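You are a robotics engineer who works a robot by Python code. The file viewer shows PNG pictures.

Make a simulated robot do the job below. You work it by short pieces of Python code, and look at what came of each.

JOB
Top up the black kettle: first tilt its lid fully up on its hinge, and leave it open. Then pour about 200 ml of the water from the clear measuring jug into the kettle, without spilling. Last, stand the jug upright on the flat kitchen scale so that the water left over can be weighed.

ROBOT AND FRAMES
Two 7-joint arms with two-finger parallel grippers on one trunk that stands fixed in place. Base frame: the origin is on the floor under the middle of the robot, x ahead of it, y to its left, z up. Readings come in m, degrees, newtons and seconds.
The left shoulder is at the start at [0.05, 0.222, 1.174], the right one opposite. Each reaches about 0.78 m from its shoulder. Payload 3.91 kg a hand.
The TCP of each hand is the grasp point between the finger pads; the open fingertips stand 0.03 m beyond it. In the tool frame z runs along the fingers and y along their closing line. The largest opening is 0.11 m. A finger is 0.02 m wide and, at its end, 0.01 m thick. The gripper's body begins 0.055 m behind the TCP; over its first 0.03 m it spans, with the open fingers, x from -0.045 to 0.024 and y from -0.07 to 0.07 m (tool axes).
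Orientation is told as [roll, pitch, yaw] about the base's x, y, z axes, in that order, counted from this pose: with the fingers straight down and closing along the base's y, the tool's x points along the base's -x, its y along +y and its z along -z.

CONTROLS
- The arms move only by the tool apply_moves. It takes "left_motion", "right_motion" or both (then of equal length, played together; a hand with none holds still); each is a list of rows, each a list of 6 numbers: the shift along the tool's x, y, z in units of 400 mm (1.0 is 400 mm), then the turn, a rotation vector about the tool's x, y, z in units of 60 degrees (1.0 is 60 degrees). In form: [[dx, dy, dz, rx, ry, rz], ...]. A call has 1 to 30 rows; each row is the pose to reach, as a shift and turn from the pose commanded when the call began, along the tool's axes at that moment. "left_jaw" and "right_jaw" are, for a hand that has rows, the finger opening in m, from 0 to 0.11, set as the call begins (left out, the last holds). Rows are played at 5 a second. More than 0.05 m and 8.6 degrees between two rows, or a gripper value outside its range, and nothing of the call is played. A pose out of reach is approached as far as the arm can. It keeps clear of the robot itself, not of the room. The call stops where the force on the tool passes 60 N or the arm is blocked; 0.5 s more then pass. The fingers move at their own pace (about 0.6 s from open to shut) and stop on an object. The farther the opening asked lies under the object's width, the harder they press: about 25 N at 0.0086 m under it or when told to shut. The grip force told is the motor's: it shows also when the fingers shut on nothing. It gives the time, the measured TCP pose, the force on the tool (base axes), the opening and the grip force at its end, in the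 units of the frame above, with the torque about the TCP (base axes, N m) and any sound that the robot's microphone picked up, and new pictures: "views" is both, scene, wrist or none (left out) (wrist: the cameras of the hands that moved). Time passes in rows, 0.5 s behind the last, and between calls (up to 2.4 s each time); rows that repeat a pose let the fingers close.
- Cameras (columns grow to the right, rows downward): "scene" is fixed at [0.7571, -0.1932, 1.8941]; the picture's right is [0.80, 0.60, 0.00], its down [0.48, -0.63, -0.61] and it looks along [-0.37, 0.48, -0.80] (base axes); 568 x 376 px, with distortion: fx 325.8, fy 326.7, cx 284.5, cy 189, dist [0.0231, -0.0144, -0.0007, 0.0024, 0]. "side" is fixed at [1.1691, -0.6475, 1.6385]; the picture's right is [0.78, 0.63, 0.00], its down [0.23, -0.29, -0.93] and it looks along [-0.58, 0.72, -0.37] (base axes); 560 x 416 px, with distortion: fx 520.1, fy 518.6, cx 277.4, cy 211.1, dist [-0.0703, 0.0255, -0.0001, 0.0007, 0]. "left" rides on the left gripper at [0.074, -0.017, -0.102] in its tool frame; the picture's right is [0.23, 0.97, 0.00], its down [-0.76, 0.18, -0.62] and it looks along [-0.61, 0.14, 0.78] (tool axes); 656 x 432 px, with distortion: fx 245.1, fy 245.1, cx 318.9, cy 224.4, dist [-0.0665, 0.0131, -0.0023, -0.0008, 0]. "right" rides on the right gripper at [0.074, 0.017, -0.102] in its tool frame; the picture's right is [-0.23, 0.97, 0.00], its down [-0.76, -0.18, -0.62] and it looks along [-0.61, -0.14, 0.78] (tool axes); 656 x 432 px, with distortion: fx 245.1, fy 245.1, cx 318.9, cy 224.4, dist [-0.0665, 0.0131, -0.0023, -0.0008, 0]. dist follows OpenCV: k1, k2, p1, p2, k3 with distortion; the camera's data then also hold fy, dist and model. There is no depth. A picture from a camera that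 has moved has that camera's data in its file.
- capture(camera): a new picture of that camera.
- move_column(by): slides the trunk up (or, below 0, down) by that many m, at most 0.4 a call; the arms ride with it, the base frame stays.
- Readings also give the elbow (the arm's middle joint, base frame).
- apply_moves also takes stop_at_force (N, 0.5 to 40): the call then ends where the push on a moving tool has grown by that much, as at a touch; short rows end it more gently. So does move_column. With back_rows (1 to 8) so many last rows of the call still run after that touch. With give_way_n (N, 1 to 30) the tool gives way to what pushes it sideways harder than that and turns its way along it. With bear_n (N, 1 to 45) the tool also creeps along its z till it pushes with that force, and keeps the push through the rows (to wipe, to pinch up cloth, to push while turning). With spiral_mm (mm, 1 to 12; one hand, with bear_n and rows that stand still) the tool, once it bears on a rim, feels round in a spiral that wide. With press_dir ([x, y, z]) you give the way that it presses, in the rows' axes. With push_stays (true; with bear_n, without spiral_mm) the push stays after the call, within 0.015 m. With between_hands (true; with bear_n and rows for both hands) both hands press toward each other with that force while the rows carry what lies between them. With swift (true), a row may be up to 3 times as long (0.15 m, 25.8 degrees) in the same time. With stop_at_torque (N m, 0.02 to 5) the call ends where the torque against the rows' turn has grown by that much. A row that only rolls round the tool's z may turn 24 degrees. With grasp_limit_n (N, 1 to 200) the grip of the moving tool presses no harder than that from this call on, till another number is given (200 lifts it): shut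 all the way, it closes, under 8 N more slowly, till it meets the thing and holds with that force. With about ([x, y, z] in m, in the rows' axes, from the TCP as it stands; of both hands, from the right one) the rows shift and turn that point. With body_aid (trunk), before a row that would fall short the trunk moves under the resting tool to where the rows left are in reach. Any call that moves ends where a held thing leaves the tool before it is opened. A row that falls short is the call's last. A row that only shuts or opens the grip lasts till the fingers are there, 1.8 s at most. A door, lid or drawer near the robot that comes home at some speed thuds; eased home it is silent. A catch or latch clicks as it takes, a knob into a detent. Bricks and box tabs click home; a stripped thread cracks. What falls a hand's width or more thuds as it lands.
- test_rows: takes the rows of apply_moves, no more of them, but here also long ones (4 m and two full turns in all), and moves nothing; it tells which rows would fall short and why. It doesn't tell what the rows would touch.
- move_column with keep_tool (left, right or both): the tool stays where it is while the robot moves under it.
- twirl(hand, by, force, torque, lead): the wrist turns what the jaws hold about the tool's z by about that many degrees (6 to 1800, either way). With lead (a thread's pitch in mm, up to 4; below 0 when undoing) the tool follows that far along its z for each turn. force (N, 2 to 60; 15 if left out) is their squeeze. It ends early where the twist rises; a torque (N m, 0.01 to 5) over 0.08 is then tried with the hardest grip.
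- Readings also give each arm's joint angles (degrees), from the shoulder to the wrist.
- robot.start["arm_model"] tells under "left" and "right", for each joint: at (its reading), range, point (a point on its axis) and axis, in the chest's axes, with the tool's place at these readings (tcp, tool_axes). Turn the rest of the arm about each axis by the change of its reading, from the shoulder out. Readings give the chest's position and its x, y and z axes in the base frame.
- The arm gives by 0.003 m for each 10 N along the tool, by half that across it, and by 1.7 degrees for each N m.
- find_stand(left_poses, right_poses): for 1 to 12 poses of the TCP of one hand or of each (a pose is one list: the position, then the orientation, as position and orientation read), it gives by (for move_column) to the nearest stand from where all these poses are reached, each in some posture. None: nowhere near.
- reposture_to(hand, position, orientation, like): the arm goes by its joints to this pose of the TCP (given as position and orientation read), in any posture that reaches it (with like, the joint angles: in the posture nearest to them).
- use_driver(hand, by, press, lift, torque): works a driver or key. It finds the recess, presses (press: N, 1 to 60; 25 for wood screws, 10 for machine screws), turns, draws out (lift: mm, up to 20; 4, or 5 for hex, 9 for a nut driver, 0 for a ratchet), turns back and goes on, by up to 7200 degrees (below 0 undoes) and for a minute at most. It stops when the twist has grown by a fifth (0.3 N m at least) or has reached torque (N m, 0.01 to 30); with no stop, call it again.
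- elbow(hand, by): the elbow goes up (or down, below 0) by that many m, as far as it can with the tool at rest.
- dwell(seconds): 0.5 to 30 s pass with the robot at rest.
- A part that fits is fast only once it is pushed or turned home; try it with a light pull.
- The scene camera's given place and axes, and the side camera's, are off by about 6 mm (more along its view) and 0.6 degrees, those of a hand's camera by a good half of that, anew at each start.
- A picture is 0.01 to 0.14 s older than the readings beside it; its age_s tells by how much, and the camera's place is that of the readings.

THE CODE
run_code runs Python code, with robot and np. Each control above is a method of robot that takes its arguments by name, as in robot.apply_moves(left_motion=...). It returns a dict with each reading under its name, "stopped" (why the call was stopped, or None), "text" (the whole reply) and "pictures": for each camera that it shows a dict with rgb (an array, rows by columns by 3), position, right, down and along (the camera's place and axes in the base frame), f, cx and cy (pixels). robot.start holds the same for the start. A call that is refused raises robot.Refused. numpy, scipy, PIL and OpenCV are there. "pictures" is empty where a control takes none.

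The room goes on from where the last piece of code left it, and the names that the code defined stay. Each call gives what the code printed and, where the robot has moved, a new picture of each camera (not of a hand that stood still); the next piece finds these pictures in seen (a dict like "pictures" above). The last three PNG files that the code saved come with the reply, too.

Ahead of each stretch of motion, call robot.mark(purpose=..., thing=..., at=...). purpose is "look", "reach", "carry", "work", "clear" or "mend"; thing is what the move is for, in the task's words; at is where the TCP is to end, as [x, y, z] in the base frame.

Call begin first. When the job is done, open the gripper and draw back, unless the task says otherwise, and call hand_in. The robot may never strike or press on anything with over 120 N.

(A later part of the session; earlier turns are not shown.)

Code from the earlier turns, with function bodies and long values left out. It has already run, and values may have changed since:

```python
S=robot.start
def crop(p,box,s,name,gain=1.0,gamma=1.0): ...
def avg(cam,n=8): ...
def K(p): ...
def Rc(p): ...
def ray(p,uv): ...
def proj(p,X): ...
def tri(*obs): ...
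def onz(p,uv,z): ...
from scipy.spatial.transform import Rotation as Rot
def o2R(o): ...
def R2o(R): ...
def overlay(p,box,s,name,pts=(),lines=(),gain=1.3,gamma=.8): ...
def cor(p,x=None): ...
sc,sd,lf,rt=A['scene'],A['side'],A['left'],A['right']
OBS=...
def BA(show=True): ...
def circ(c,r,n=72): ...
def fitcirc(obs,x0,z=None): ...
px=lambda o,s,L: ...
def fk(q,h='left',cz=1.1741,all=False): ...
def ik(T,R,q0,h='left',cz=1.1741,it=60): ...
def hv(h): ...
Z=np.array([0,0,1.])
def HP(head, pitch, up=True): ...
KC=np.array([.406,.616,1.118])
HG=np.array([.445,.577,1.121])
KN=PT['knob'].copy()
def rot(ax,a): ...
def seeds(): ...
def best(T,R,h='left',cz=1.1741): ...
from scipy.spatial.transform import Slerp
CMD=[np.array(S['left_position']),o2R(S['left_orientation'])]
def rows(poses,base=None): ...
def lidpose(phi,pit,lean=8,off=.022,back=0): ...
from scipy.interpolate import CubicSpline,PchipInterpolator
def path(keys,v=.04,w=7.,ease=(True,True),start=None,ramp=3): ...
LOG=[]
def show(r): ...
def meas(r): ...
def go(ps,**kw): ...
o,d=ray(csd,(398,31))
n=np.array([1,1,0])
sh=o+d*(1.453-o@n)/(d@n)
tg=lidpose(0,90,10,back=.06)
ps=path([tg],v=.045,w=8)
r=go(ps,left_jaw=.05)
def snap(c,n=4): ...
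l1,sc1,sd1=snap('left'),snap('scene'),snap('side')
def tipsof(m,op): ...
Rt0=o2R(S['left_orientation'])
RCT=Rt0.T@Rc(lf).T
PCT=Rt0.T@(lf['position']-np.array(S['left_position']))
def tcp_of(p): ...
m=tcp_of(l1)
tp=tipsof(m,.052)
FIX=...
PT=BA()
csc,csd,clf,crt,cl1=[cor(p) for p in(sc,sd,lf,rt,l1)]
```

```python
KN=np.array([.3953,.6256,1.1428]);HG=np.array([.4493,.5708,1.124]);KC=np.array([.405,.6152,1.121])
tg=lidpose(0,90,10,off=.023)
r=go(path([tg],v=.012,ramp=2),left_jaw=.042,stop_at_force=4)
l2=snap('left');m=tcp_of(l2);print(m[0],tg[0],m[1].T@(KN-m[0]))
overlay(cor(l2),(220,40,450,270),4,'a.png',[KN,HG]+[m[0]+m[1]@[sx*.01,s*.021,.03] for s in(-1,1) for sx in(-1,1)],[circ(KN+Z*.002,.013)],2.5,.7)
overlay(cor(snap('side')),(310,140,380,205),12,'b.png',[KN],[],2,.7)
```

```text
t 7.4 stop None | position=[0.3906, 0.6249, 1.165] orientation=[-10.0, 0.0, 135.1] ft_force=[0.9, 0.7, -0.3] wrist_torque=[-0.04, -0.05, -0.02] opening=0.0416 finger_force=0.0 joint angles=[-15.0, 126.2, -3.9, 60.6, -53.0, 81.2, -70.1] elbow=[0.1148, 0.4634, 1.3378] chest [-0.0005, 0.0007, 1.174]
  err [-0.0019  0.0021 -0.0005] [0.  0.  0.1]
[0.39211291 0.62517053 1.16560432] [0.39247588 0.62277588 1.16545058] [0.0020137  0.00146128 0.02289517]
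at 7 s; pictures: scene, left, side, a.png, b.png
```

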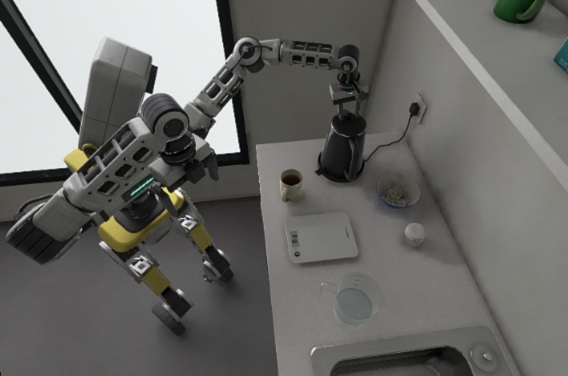

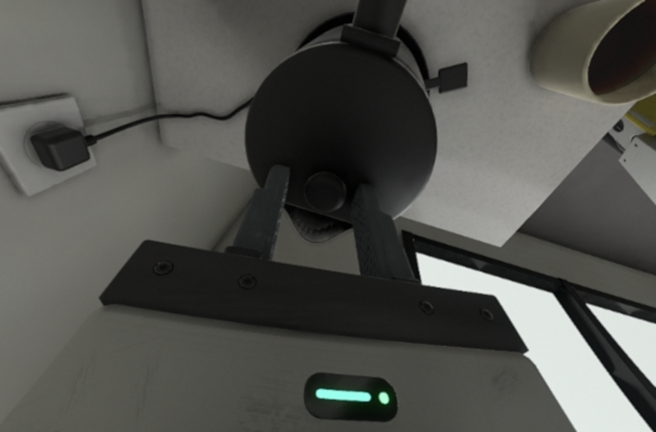

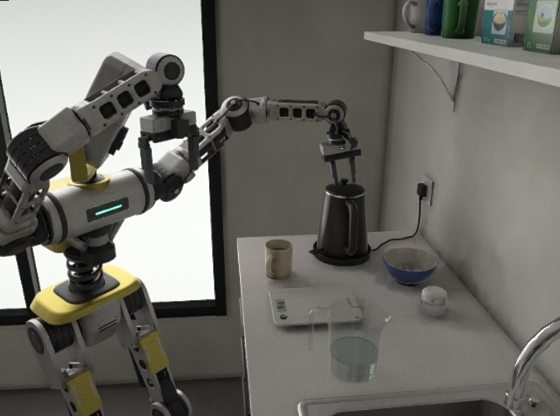

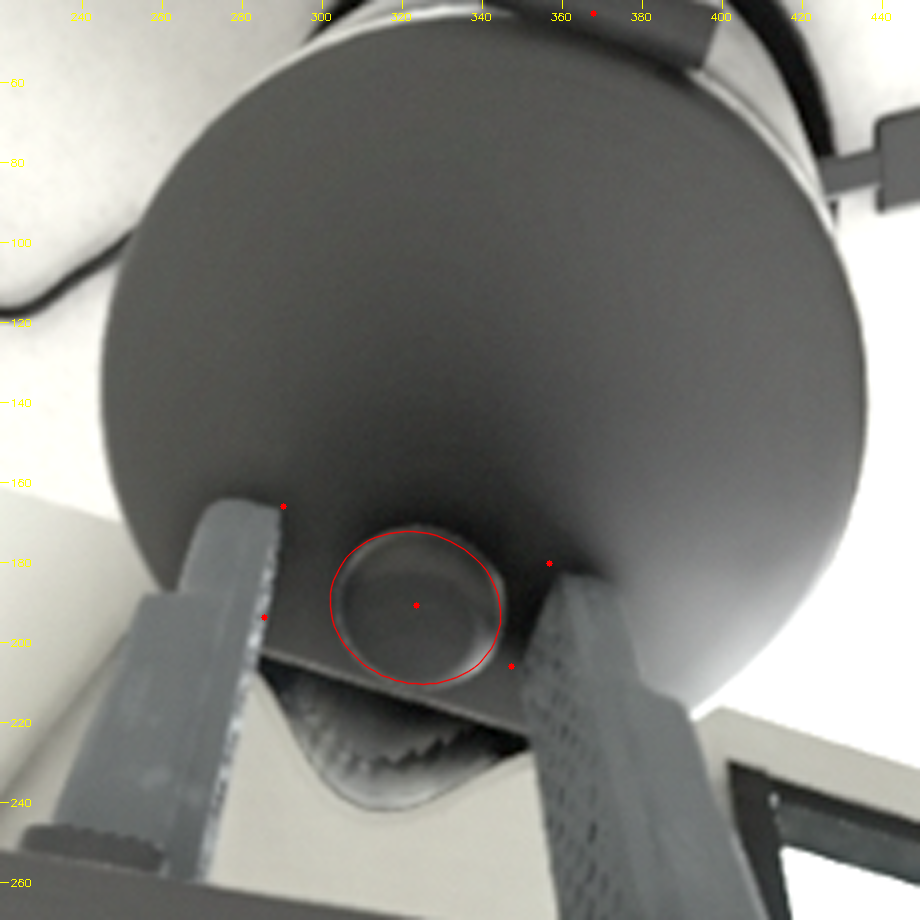

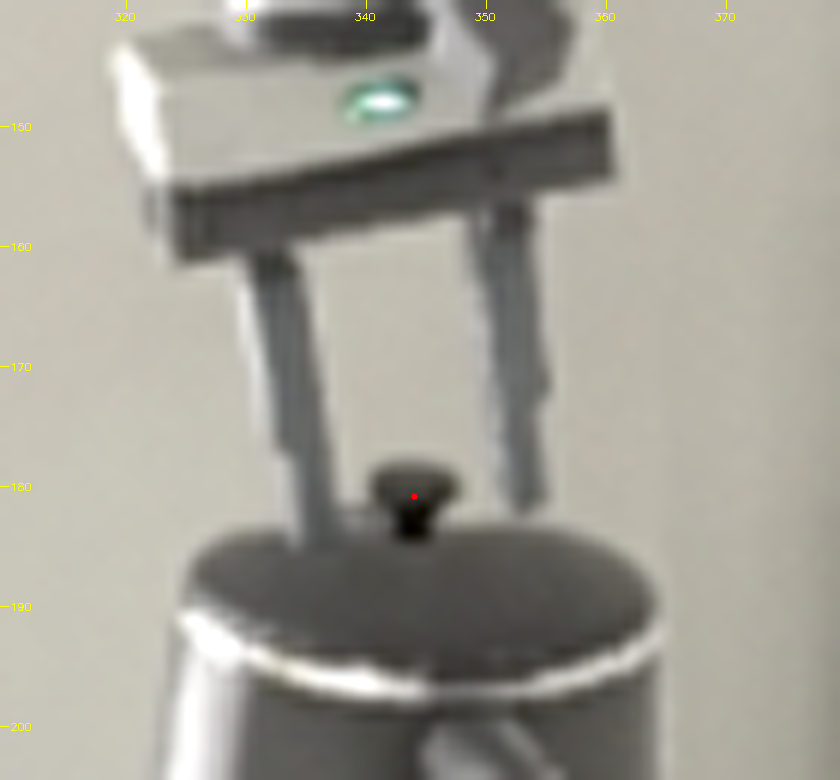

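```python
dT=CMD[1]@np.array([.0015,.001,.0008])
tg=(CMD[0]+dT,CMD[1])
r=go([tg]*7,left_jaw=0.0,grasp_limit_n=6)
def lp(f,back=0):
    T,R=lidpose(f,90+f*.35,10,off=.023,back=back);return T+dT,R
if .018<r['left_opening']<.03:
    robot.mark(purpose='work',thing='kettle lid',at=lp(100)[0].tolist())
    r=go([lp(f) for f in np.arange(3,61,3)],stop_at_force=6)
overlay(cor(snap('side')),(305,130,395,215),10,'b.png',[],[],2,.7)
```

```text
t 8.9 stop None | position=[0.3906, 0.6216, 1.1656] orientation=[-10.0, 0.0, 135.2] ft_force=[0.4, 0.3, 0.6] mean force=[-0.08, 0.05, 0.1] wrist_torque=[-0.05, -0.03, -0.01] opening=0.023 finger_force=6.3 joint angles=[-14.6, 126.3, -4.1, 61.3, -53.1, 80.9, -69.6] elbow=[0.1115, 0.4628, 1.3385] chest [-0.0004, 0.0007, 1.174]
  err [-0.0023  0.0005  0.0011] [0.  0.  0.2]
t 13.3 stop None | position=[0.4346, 0.5757, 1.2221] orientation=[-10.0, -21.2, 135.2] ft_force=[-0.1, 1.1, 3.2] wrist_torque=[0.06, 0.18, 0.03] opening=0.023 finger_force=6.4 joint angles=[-32.6, 139.9, 11.4, 50.8, -63.2, 95.2, -65.5] elbow=[0.1881, 0.4094, 1.3581] chest [0.0, 0.0006, 1.1748]
  err [-0.0028 -0.001   0.0019] [0.14 0.14 0.2 ]
at 13 s; pictures: scene, left, side, b.png
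```

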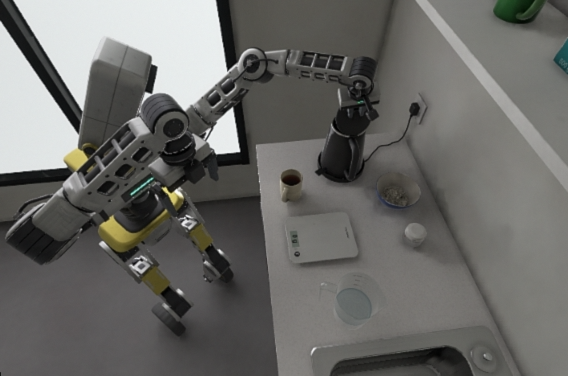

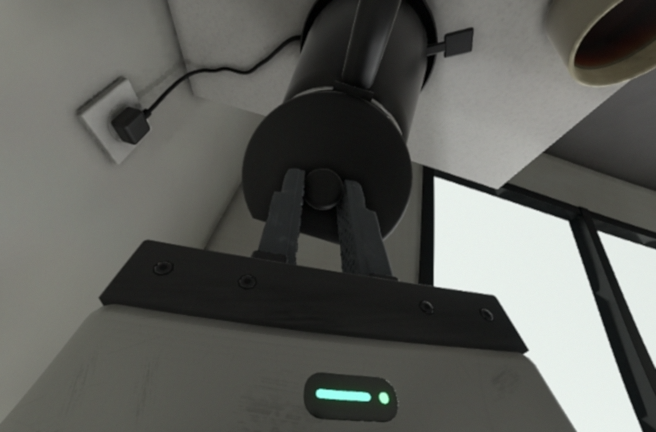

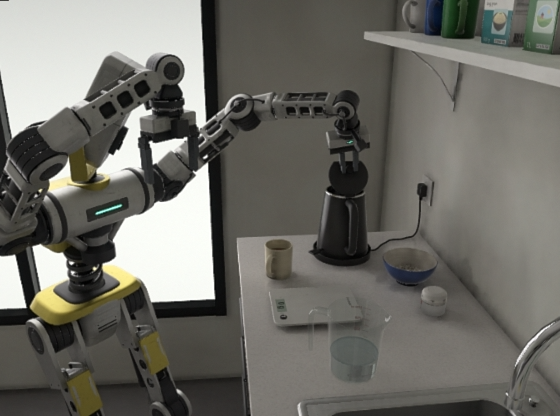

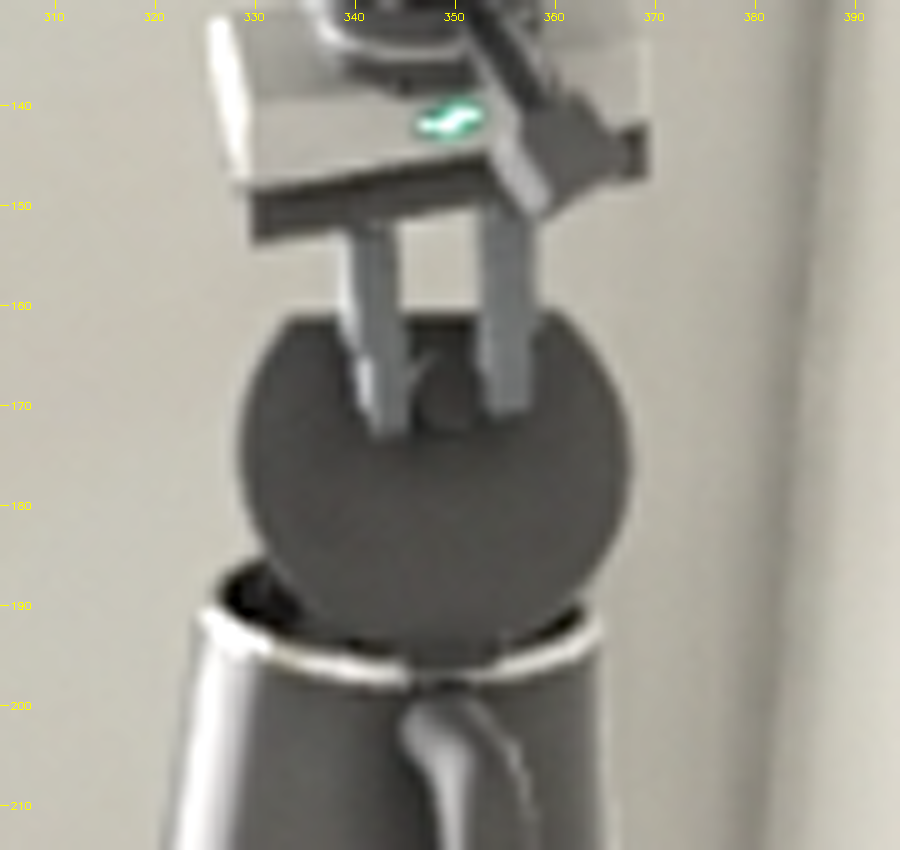

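```python
dT=dT+Z*.0012
fs=np.r_[np.arange(62.5,80,2.5),np.arange(80,113,1.5)];print(len(fs))
r=go([lp(f) for f in fs],stop_at_force=2.5);print(r['text'][:300])
def lidang(m):
    k=m[0]+m[1][:,2]*.0225-HG;k0=KN-HG
    return np.degrees(np.arctan2(k[2],k@hv(135))-np.arctan2(k0[2],k0@hv(135))),np.hypot(k[2],k@hv(135))
l3=snap('left');print(lidang(meas(r)),lidang(tcp_of(l3)))
sd3=snap('side');sc3=snap('scene')
overlay(cor(sd3),(305,130,395,275),7,'b.png',[],[circ(KC,.0585)],2,.7)
overlay(cor(l3),(200,0,480,260),4,'a.png',[HG],[circ(KC,.0595)],2.5,.7)
```

```text
29
t 15.0 stop stopped in row 6 (left hand): the force on the tool changed by as much as was asked; the commanded pose now lies on the row's line, as far along as the tool got | position=[0.4465, 0.5658, 1.2248] orientation=[-10.1, -25.2, 135.3] ft_force=[0.2, 0.2, 0.1] wrist_torque=[0.0, -0.01, 0.01] opening=0.023 finger_force=6.4 joint angles=[-36.2, 142.5, 13.9, 48.7, -65.5, 97.5, -65.0] elbow=[0.2075, 0.4008, 1.3536] chest [-0.0003, 0.0008, 1.1732]
  err [-0.0432  0.0415  0.0183] [-9.69 -9.86  0.25]
time: 15.0
left_position: [0.4465, 0.5658, 1.2248]
left_orientation: [-10.1, -25.2, 135.3]
left_ft_force: [0.2, 0.2, 0.1]
left_wrist_torque: [0.0, -0.01, 0.01]
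left_opening: 0.023
left_finger_force: 6.4
left_joint angles: [-36.2, 142.5, 13.9, 48.7, -65.5, 97.5, -65.0]
left_elbow: [0.2075, 0.4008, 1.
(np.float64(70.68320485893426), np.float64(0.08114202800890212)) (np.float64(70.65754323986535), np.float64(0.07994688622921739))
at 15 s; pictures: scene, left, side, b.png, a.png
```

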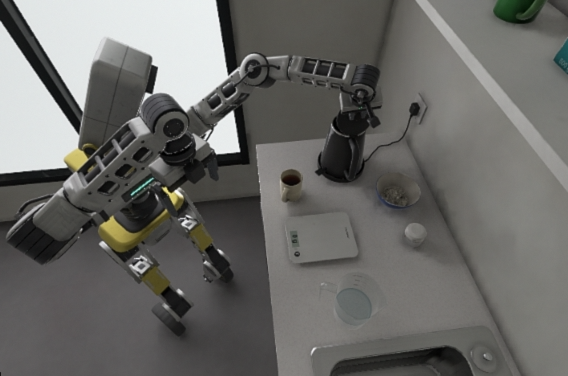

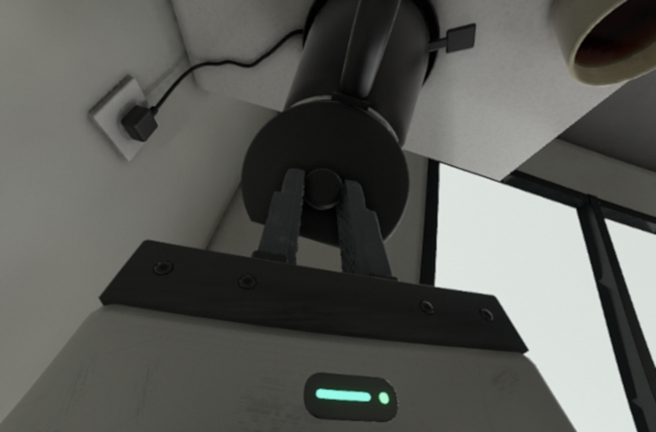

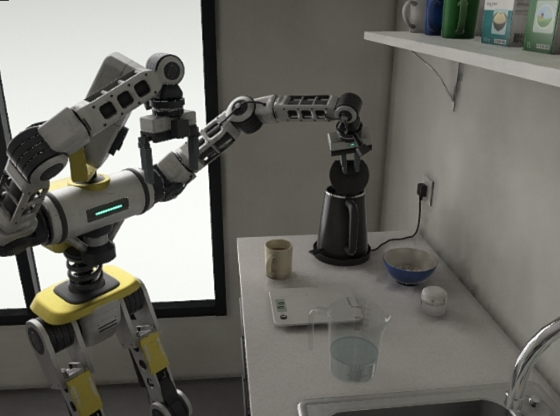

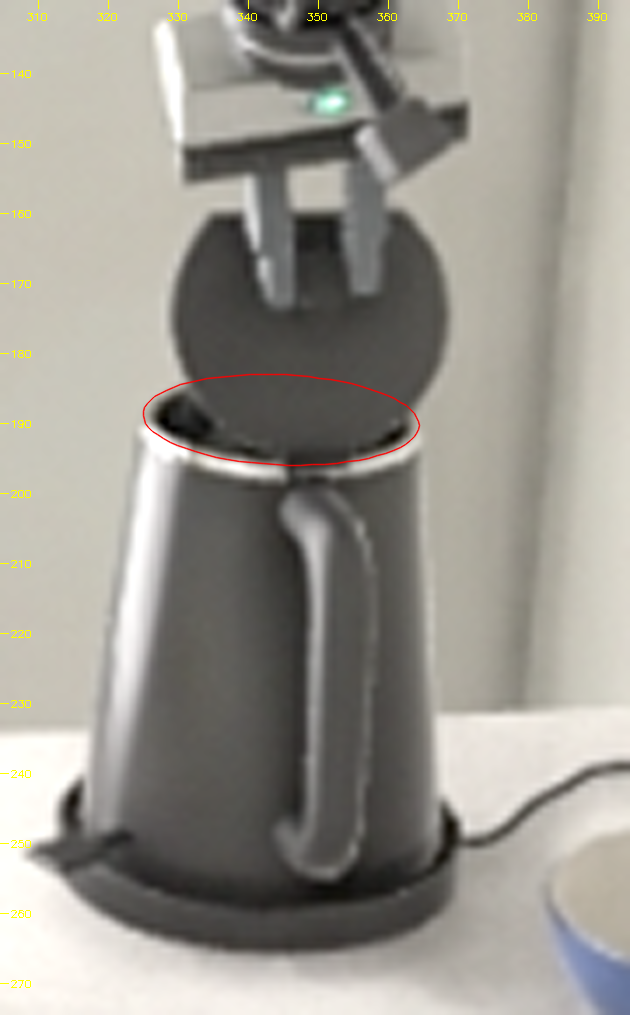

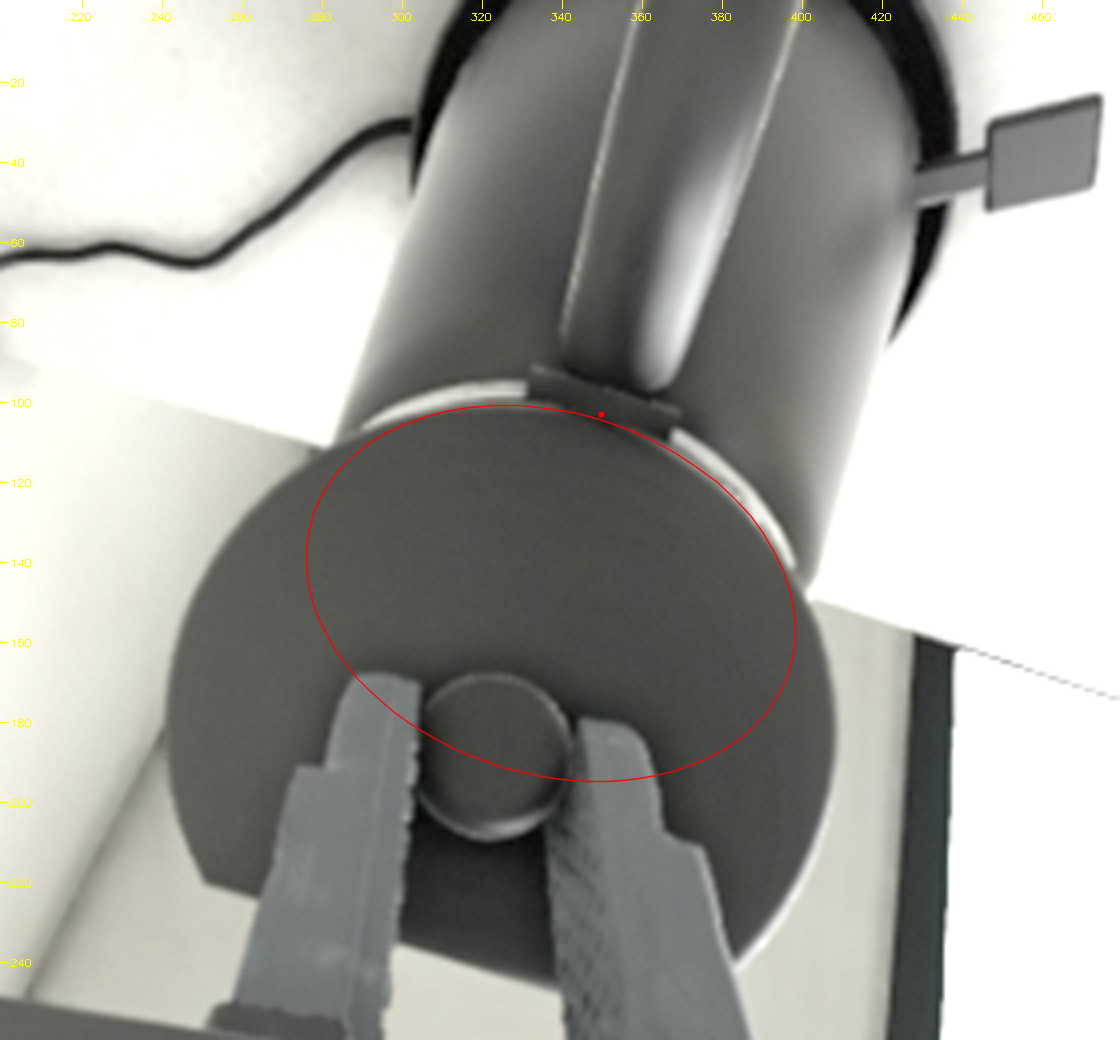

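```python
CMD[:]=lp(71.5)
fs=np.arange(73,117,1.5);print(len(fs))
r=go([lp(f) for f in fs],stop_at_force=3)
l3=snap('left');print(lidang(meas(r)),lidang(tcp_of(l3)),[l for l in r['text'].split('\n') if 'sound' in l or 'hear' in l])
sd3=snap('side');sc3=snap('scene')
overlay(cor(sd3),(305,130,395,275),7,'b.png',[],[circ(KC,.0585)],2,.7)
overlay(cor(l3),(200,0,480,260),4,'a.png',[HG,PT['sw1'],PT['sw2']],[circ(KC,.0595)],2.5,.7)
```

```text
30
t 16.1 stop stopped in row 3 (left hand): the force on the tool changed by as much as was asked; the commanded pose now lies on the row's line, as far along as the tool got | position=[0.4493, 0.5639, 1.2255] orientation=[-10.2, -26.4, 135.2] ft_force=[-1.3, -1.0, 1.5] wrist_torque=[0.02, 0.07, 0.02] opening=0.0235 finger_force=6.3 joint angles=[-37.1, 143.2, 13.9, 48.1, -65.6, 97.8, -65.1] elbow=[0.2106, 0.3945, 1.3539] chest [-0.0006, 0.0004, 1.1732]
  err [-0.0447  0.0438  0.0236] [-10.03 -10.3    0.09]
(np.float64(72.77756027948122), np.float64(0.08181676116025437)) (np.float64(71.96380471272326), np.float64(0.08087800950455118)) []
at 16 s; pictures: scene, side, b.png, a.png
```

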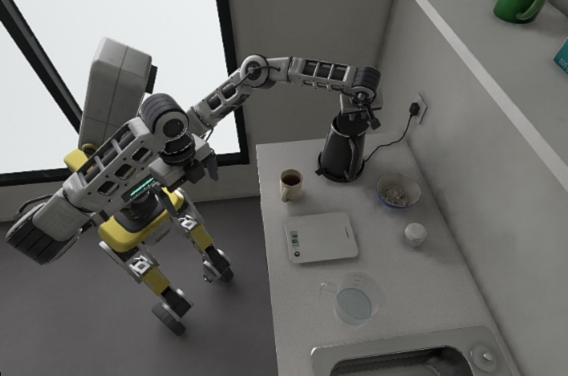

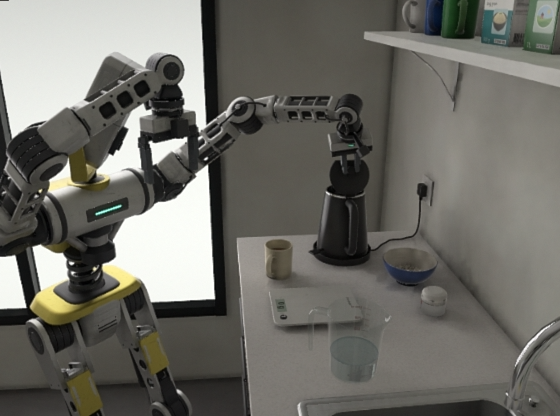

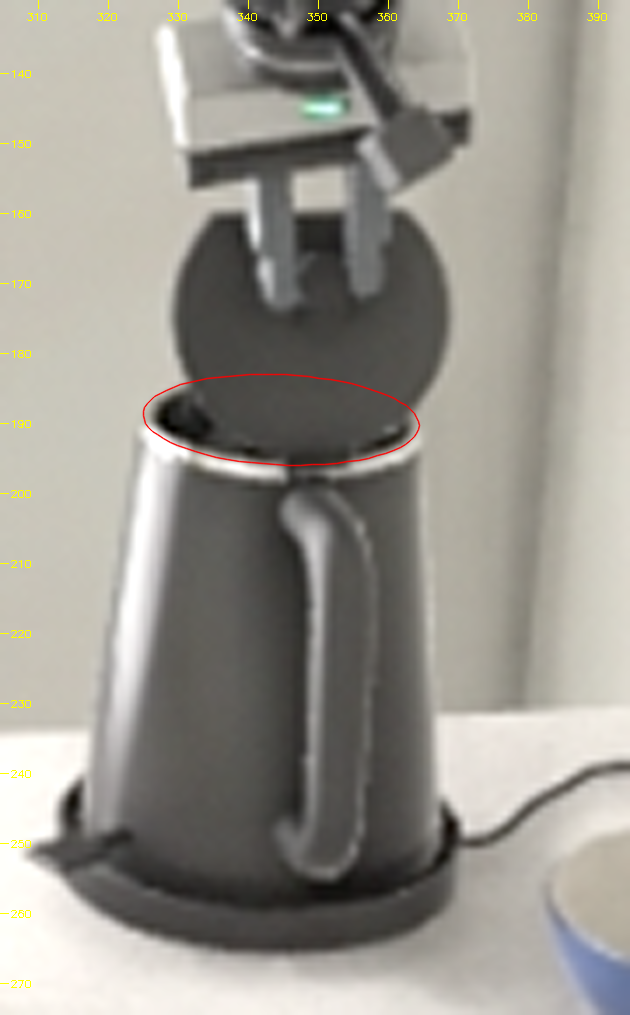

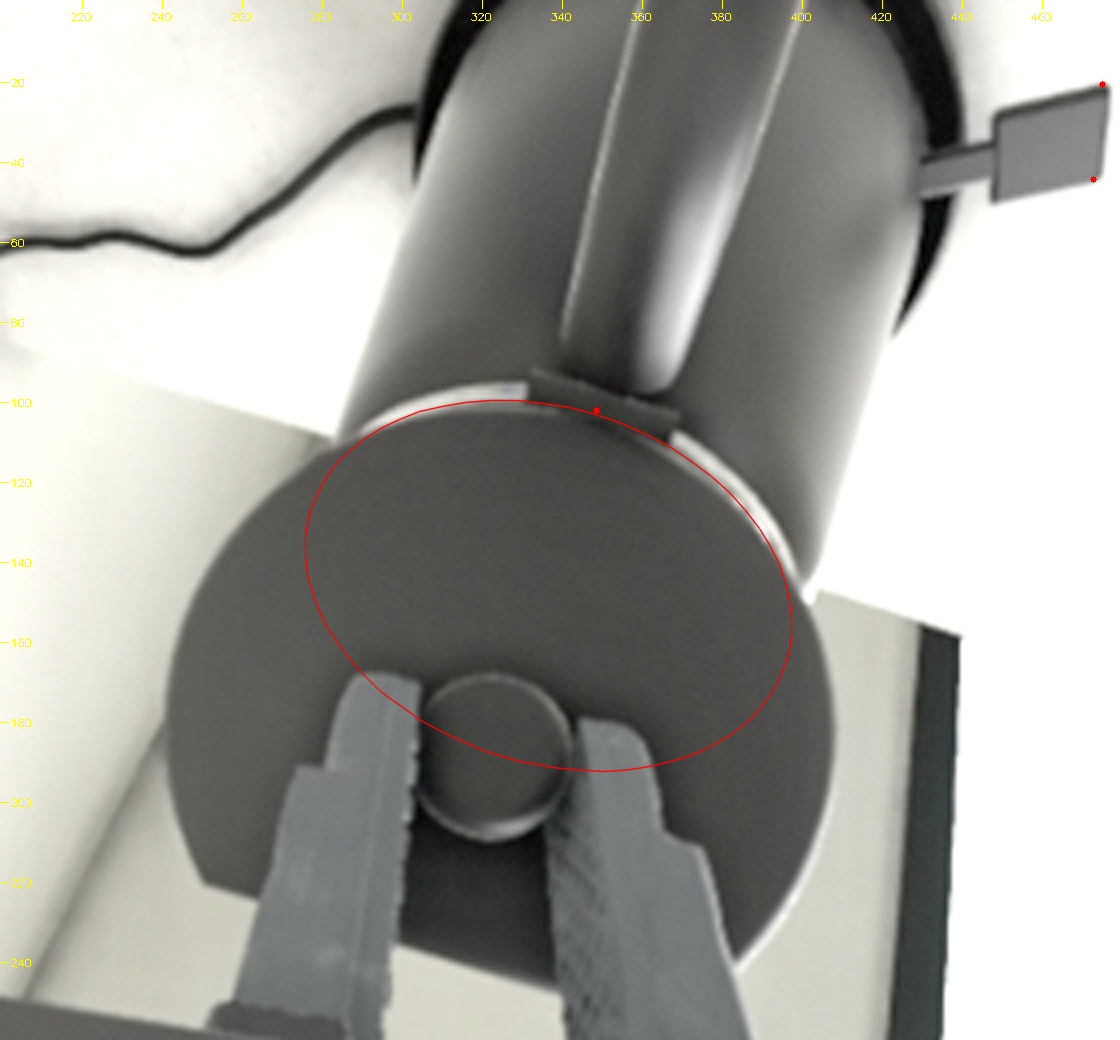

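```python
CMD[:]=lp(74)
dT=dT+Z*.0005-hv(45)*.0004
def lidcheck(r):
    global l3,sd3,sc3
    l3=snap('left');F=np.array(r['left_ft_force']);print(lidang(tcp_of(l3)),'F back',F@hv(135),'side',F@hv(45),'up',F[2],[l for l in r['text'].split('\n') if 'sound' in l or 'hear' in l])
    sd3=snap('side');sc3=snap('scene')
    overlay(cor(sd3),(305,130,395,275),7,'b.png',[],[circ(KC,.0585)],2,.7)
    overlay(cor(l3),(200,0,480,260),4,'a.png',[HG,PT['sw1'],PT['sw2']],[circ(KC,.0595)],2.5,.7)
r=go([lp(f) for f in np.arange(76,86.1,2)],stop_at_force=6)
lidcheck(r)
```

```text
t 17.9 stop None | position=[0.4612, 0.5497, 1.2227] orientation=[-10.3, -30.9, 135.5] ft_force=[-1.1, 2.8, 2.1] wrist_torque=[0.15, 0.09, -0.05] opening=0.0235 finger_force=6.4 joint angles=[-41.5, 145.7, 17.4, 45.6, -69.1, 100.6, -64.1] elbow=[0.2272, 0.3864, 1.3478] chest [-0.0006, 0.0009, 1.1731]
  err [-0.0034  0.0008  0.0003] [0.75 0.39 0.35]
(np.float64(83.98663901600725), np.float64(0.0809142090039418)) F back 2.7577164466275352 side 1.2020815280171304 up 2.1 []
at 18 s; pictures: scene, left, side, b.png, a.png
```

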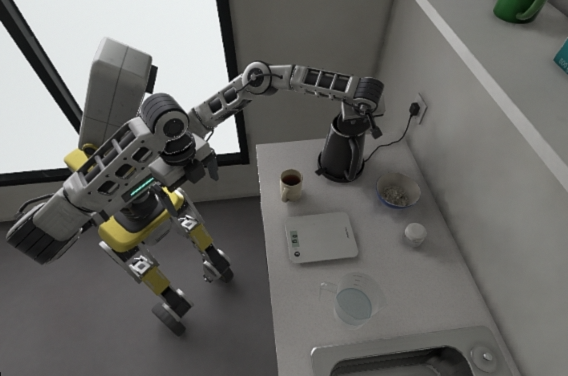

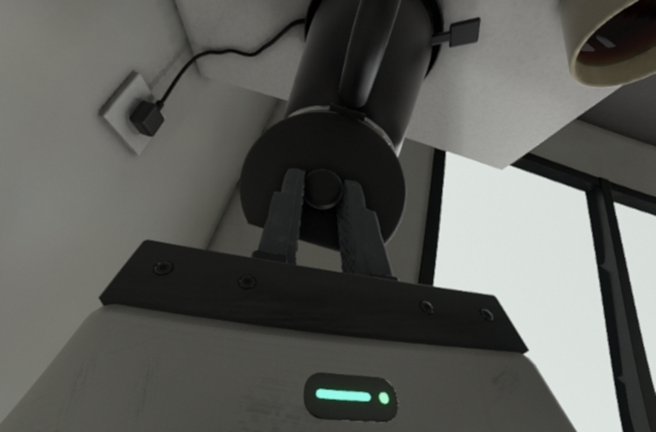

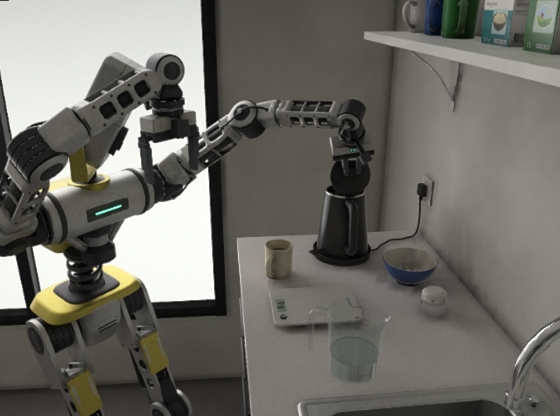

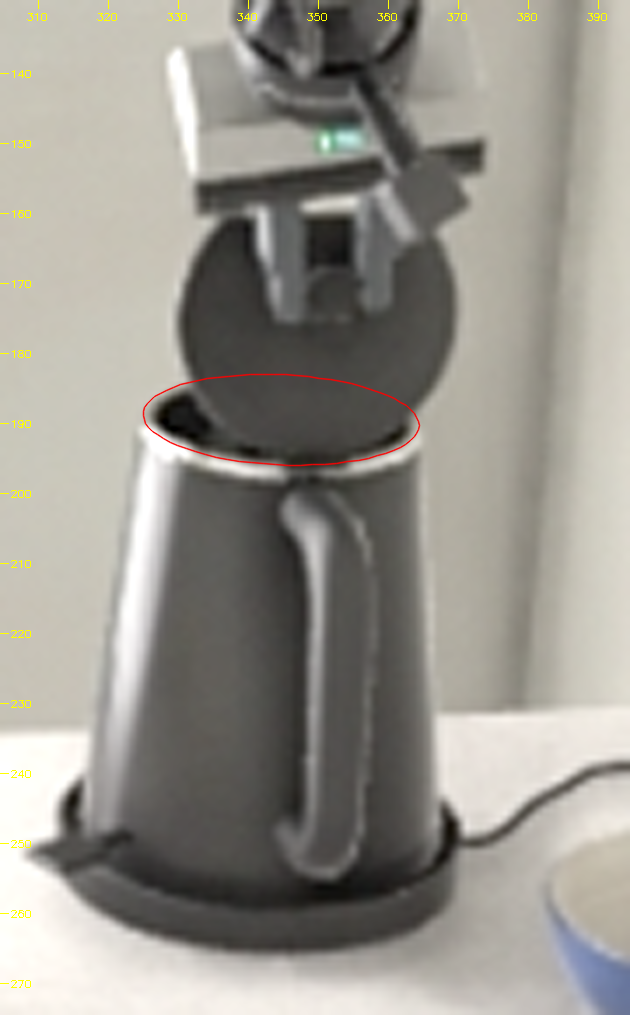

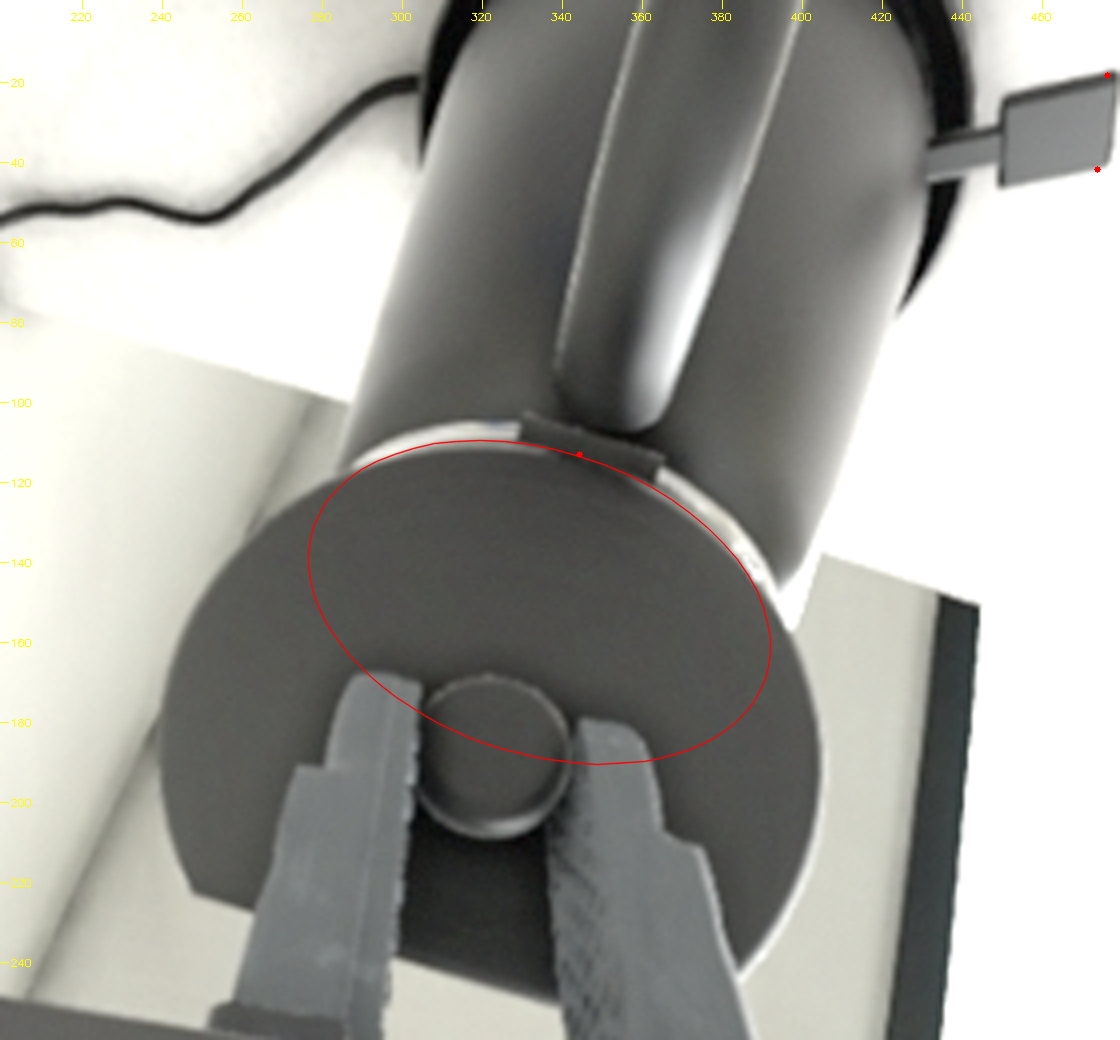

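```python
sdA,scA,lA=sd3,sc3,l3
r=go([lp(f) for f in np.arange(87.5,95.1,1.5)],stop_at_force=4)
lidcheck(r)
```

```text
t 19.6 stop None | position=[0.469, 0.5419, 1.2208] orientation=[-10.5, -34.0, 135.7] ft_force=[-2.0, 1.1, 5.4] wrist_torque=[0.17, 0.02, -0.02] opening=0.0236 finger_force=6.7 joint angles=[-44.7, 146.9, 21.0, 44.1, -72.8, 102.8, -63.4] elbow=[0.2407, 0.379, 1.3393] chest [0.0003, -0.0006, 1.1742]
  err [-0.0048  0.0022  0.0021] [0.82 0.24 0.42]
(np.float64(92.24120821137792), np.float64(0.0831686584331114)) F back 2.1920310216782974 side -0.6363961030678928 up 5.4 []
at 20 s; pictures: scene, left, side, b.png, a.png
```

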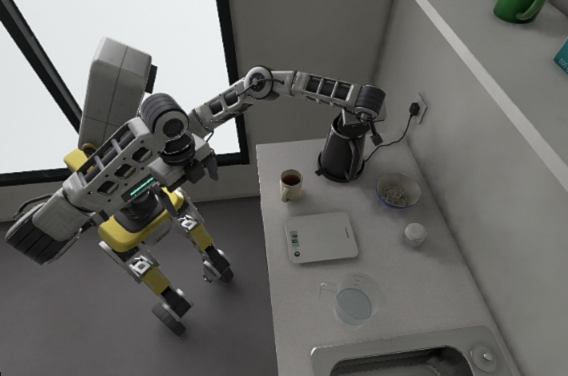

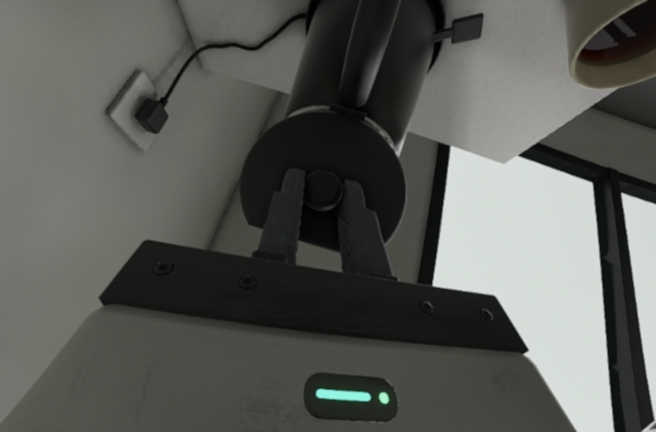

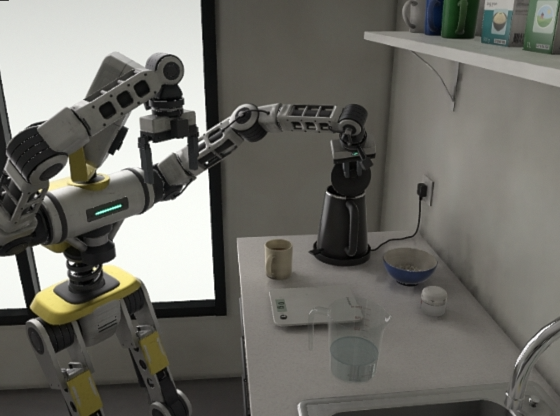

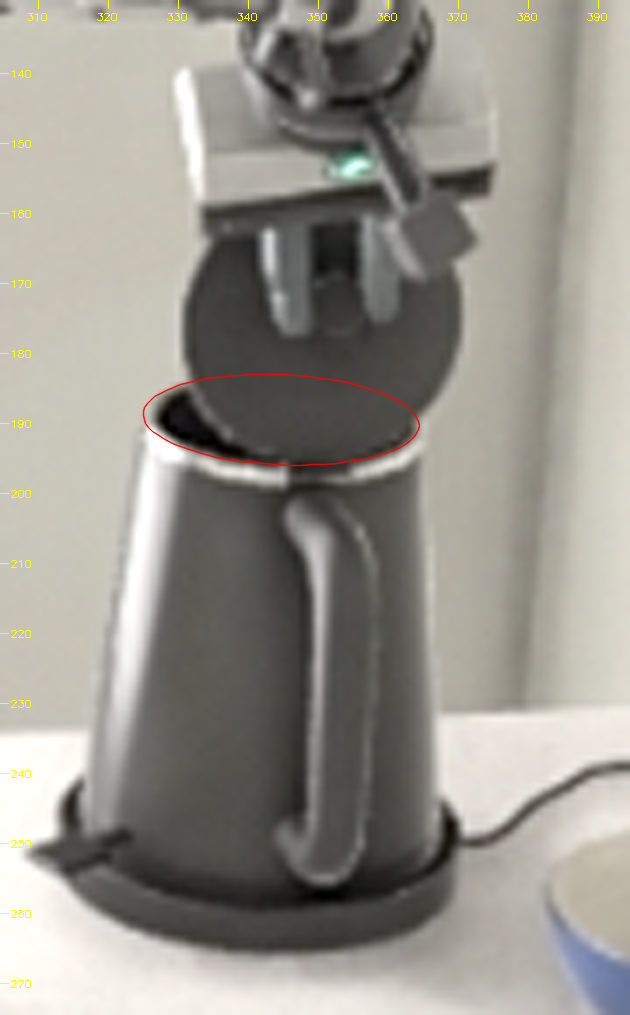

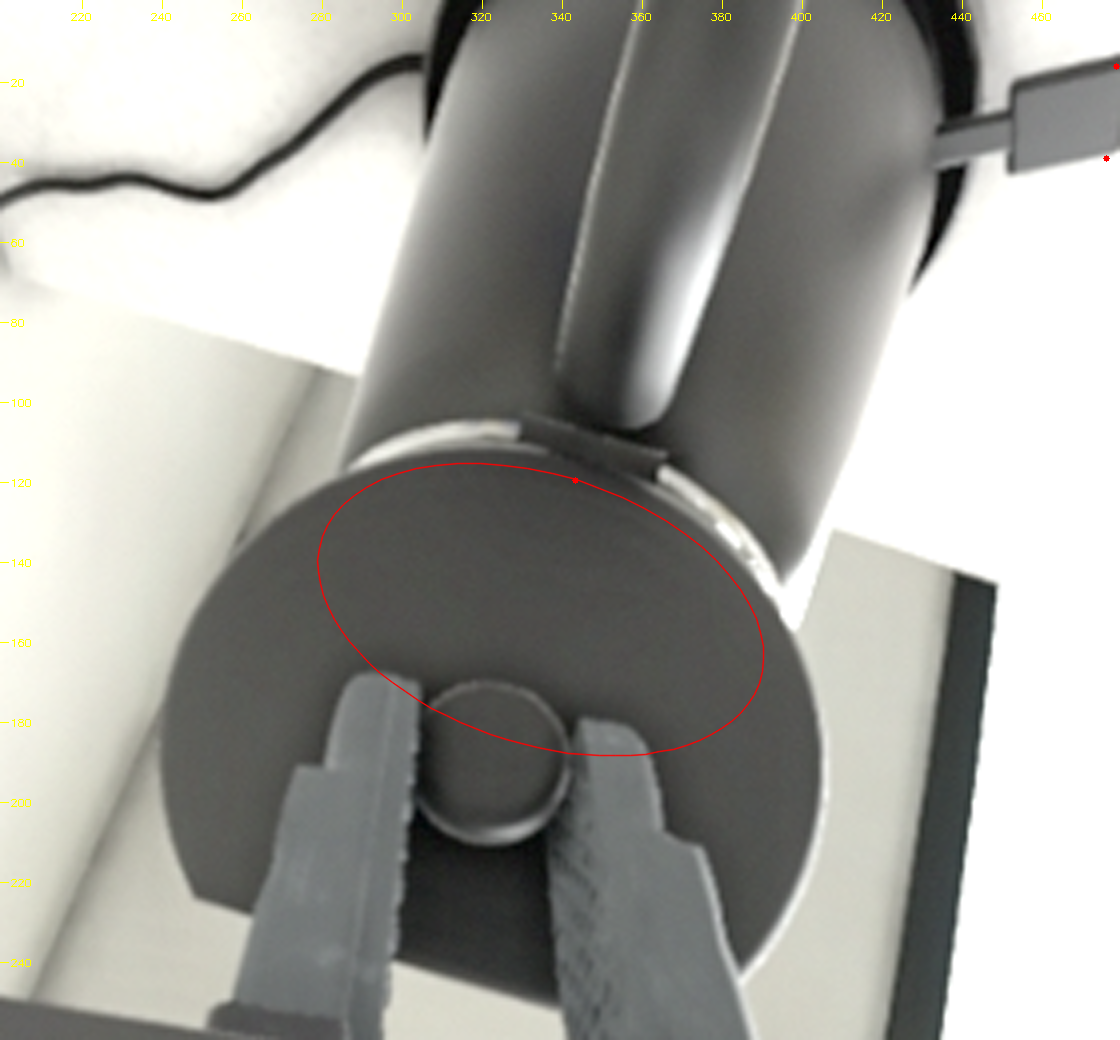

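```python
robot.mark(purpose='work',thing='kettle lid',at=lp(87)[0].tolist())
r=go([lp(f) for f in (93.5,91.5,89.5,88,87)])
lidcheck(r)
```

```text
t 20.8 stop None | position=[0.4615, 0.5508, 1.2227] orientation=[-9.9, -31.3, 135.1] ft_force=[-1.2, 1.3, 0.6] wrist_torque=[0.05, 0.06, 0.01] opening=0.0235 finger_force=6.6 joint angles=[-42.5, 144.6, 21.1, 45.4, -72.3, 102.1, -64.1] elbow=[0.2318, 0.3899, 1.3452] chest [0.0007, -0.0002, 1.1741]
  err [-0.0041  0.0029  0.0006] [0.54 0.66 0.15]
(np.float64(84.69623096325104), np.float64(0.07920359673042031)) F back 1.7677669529663689 side 0.07071067811865471 up 0.6 []
at 21 s; pictures: scene, left, side, b.png, a.png
```

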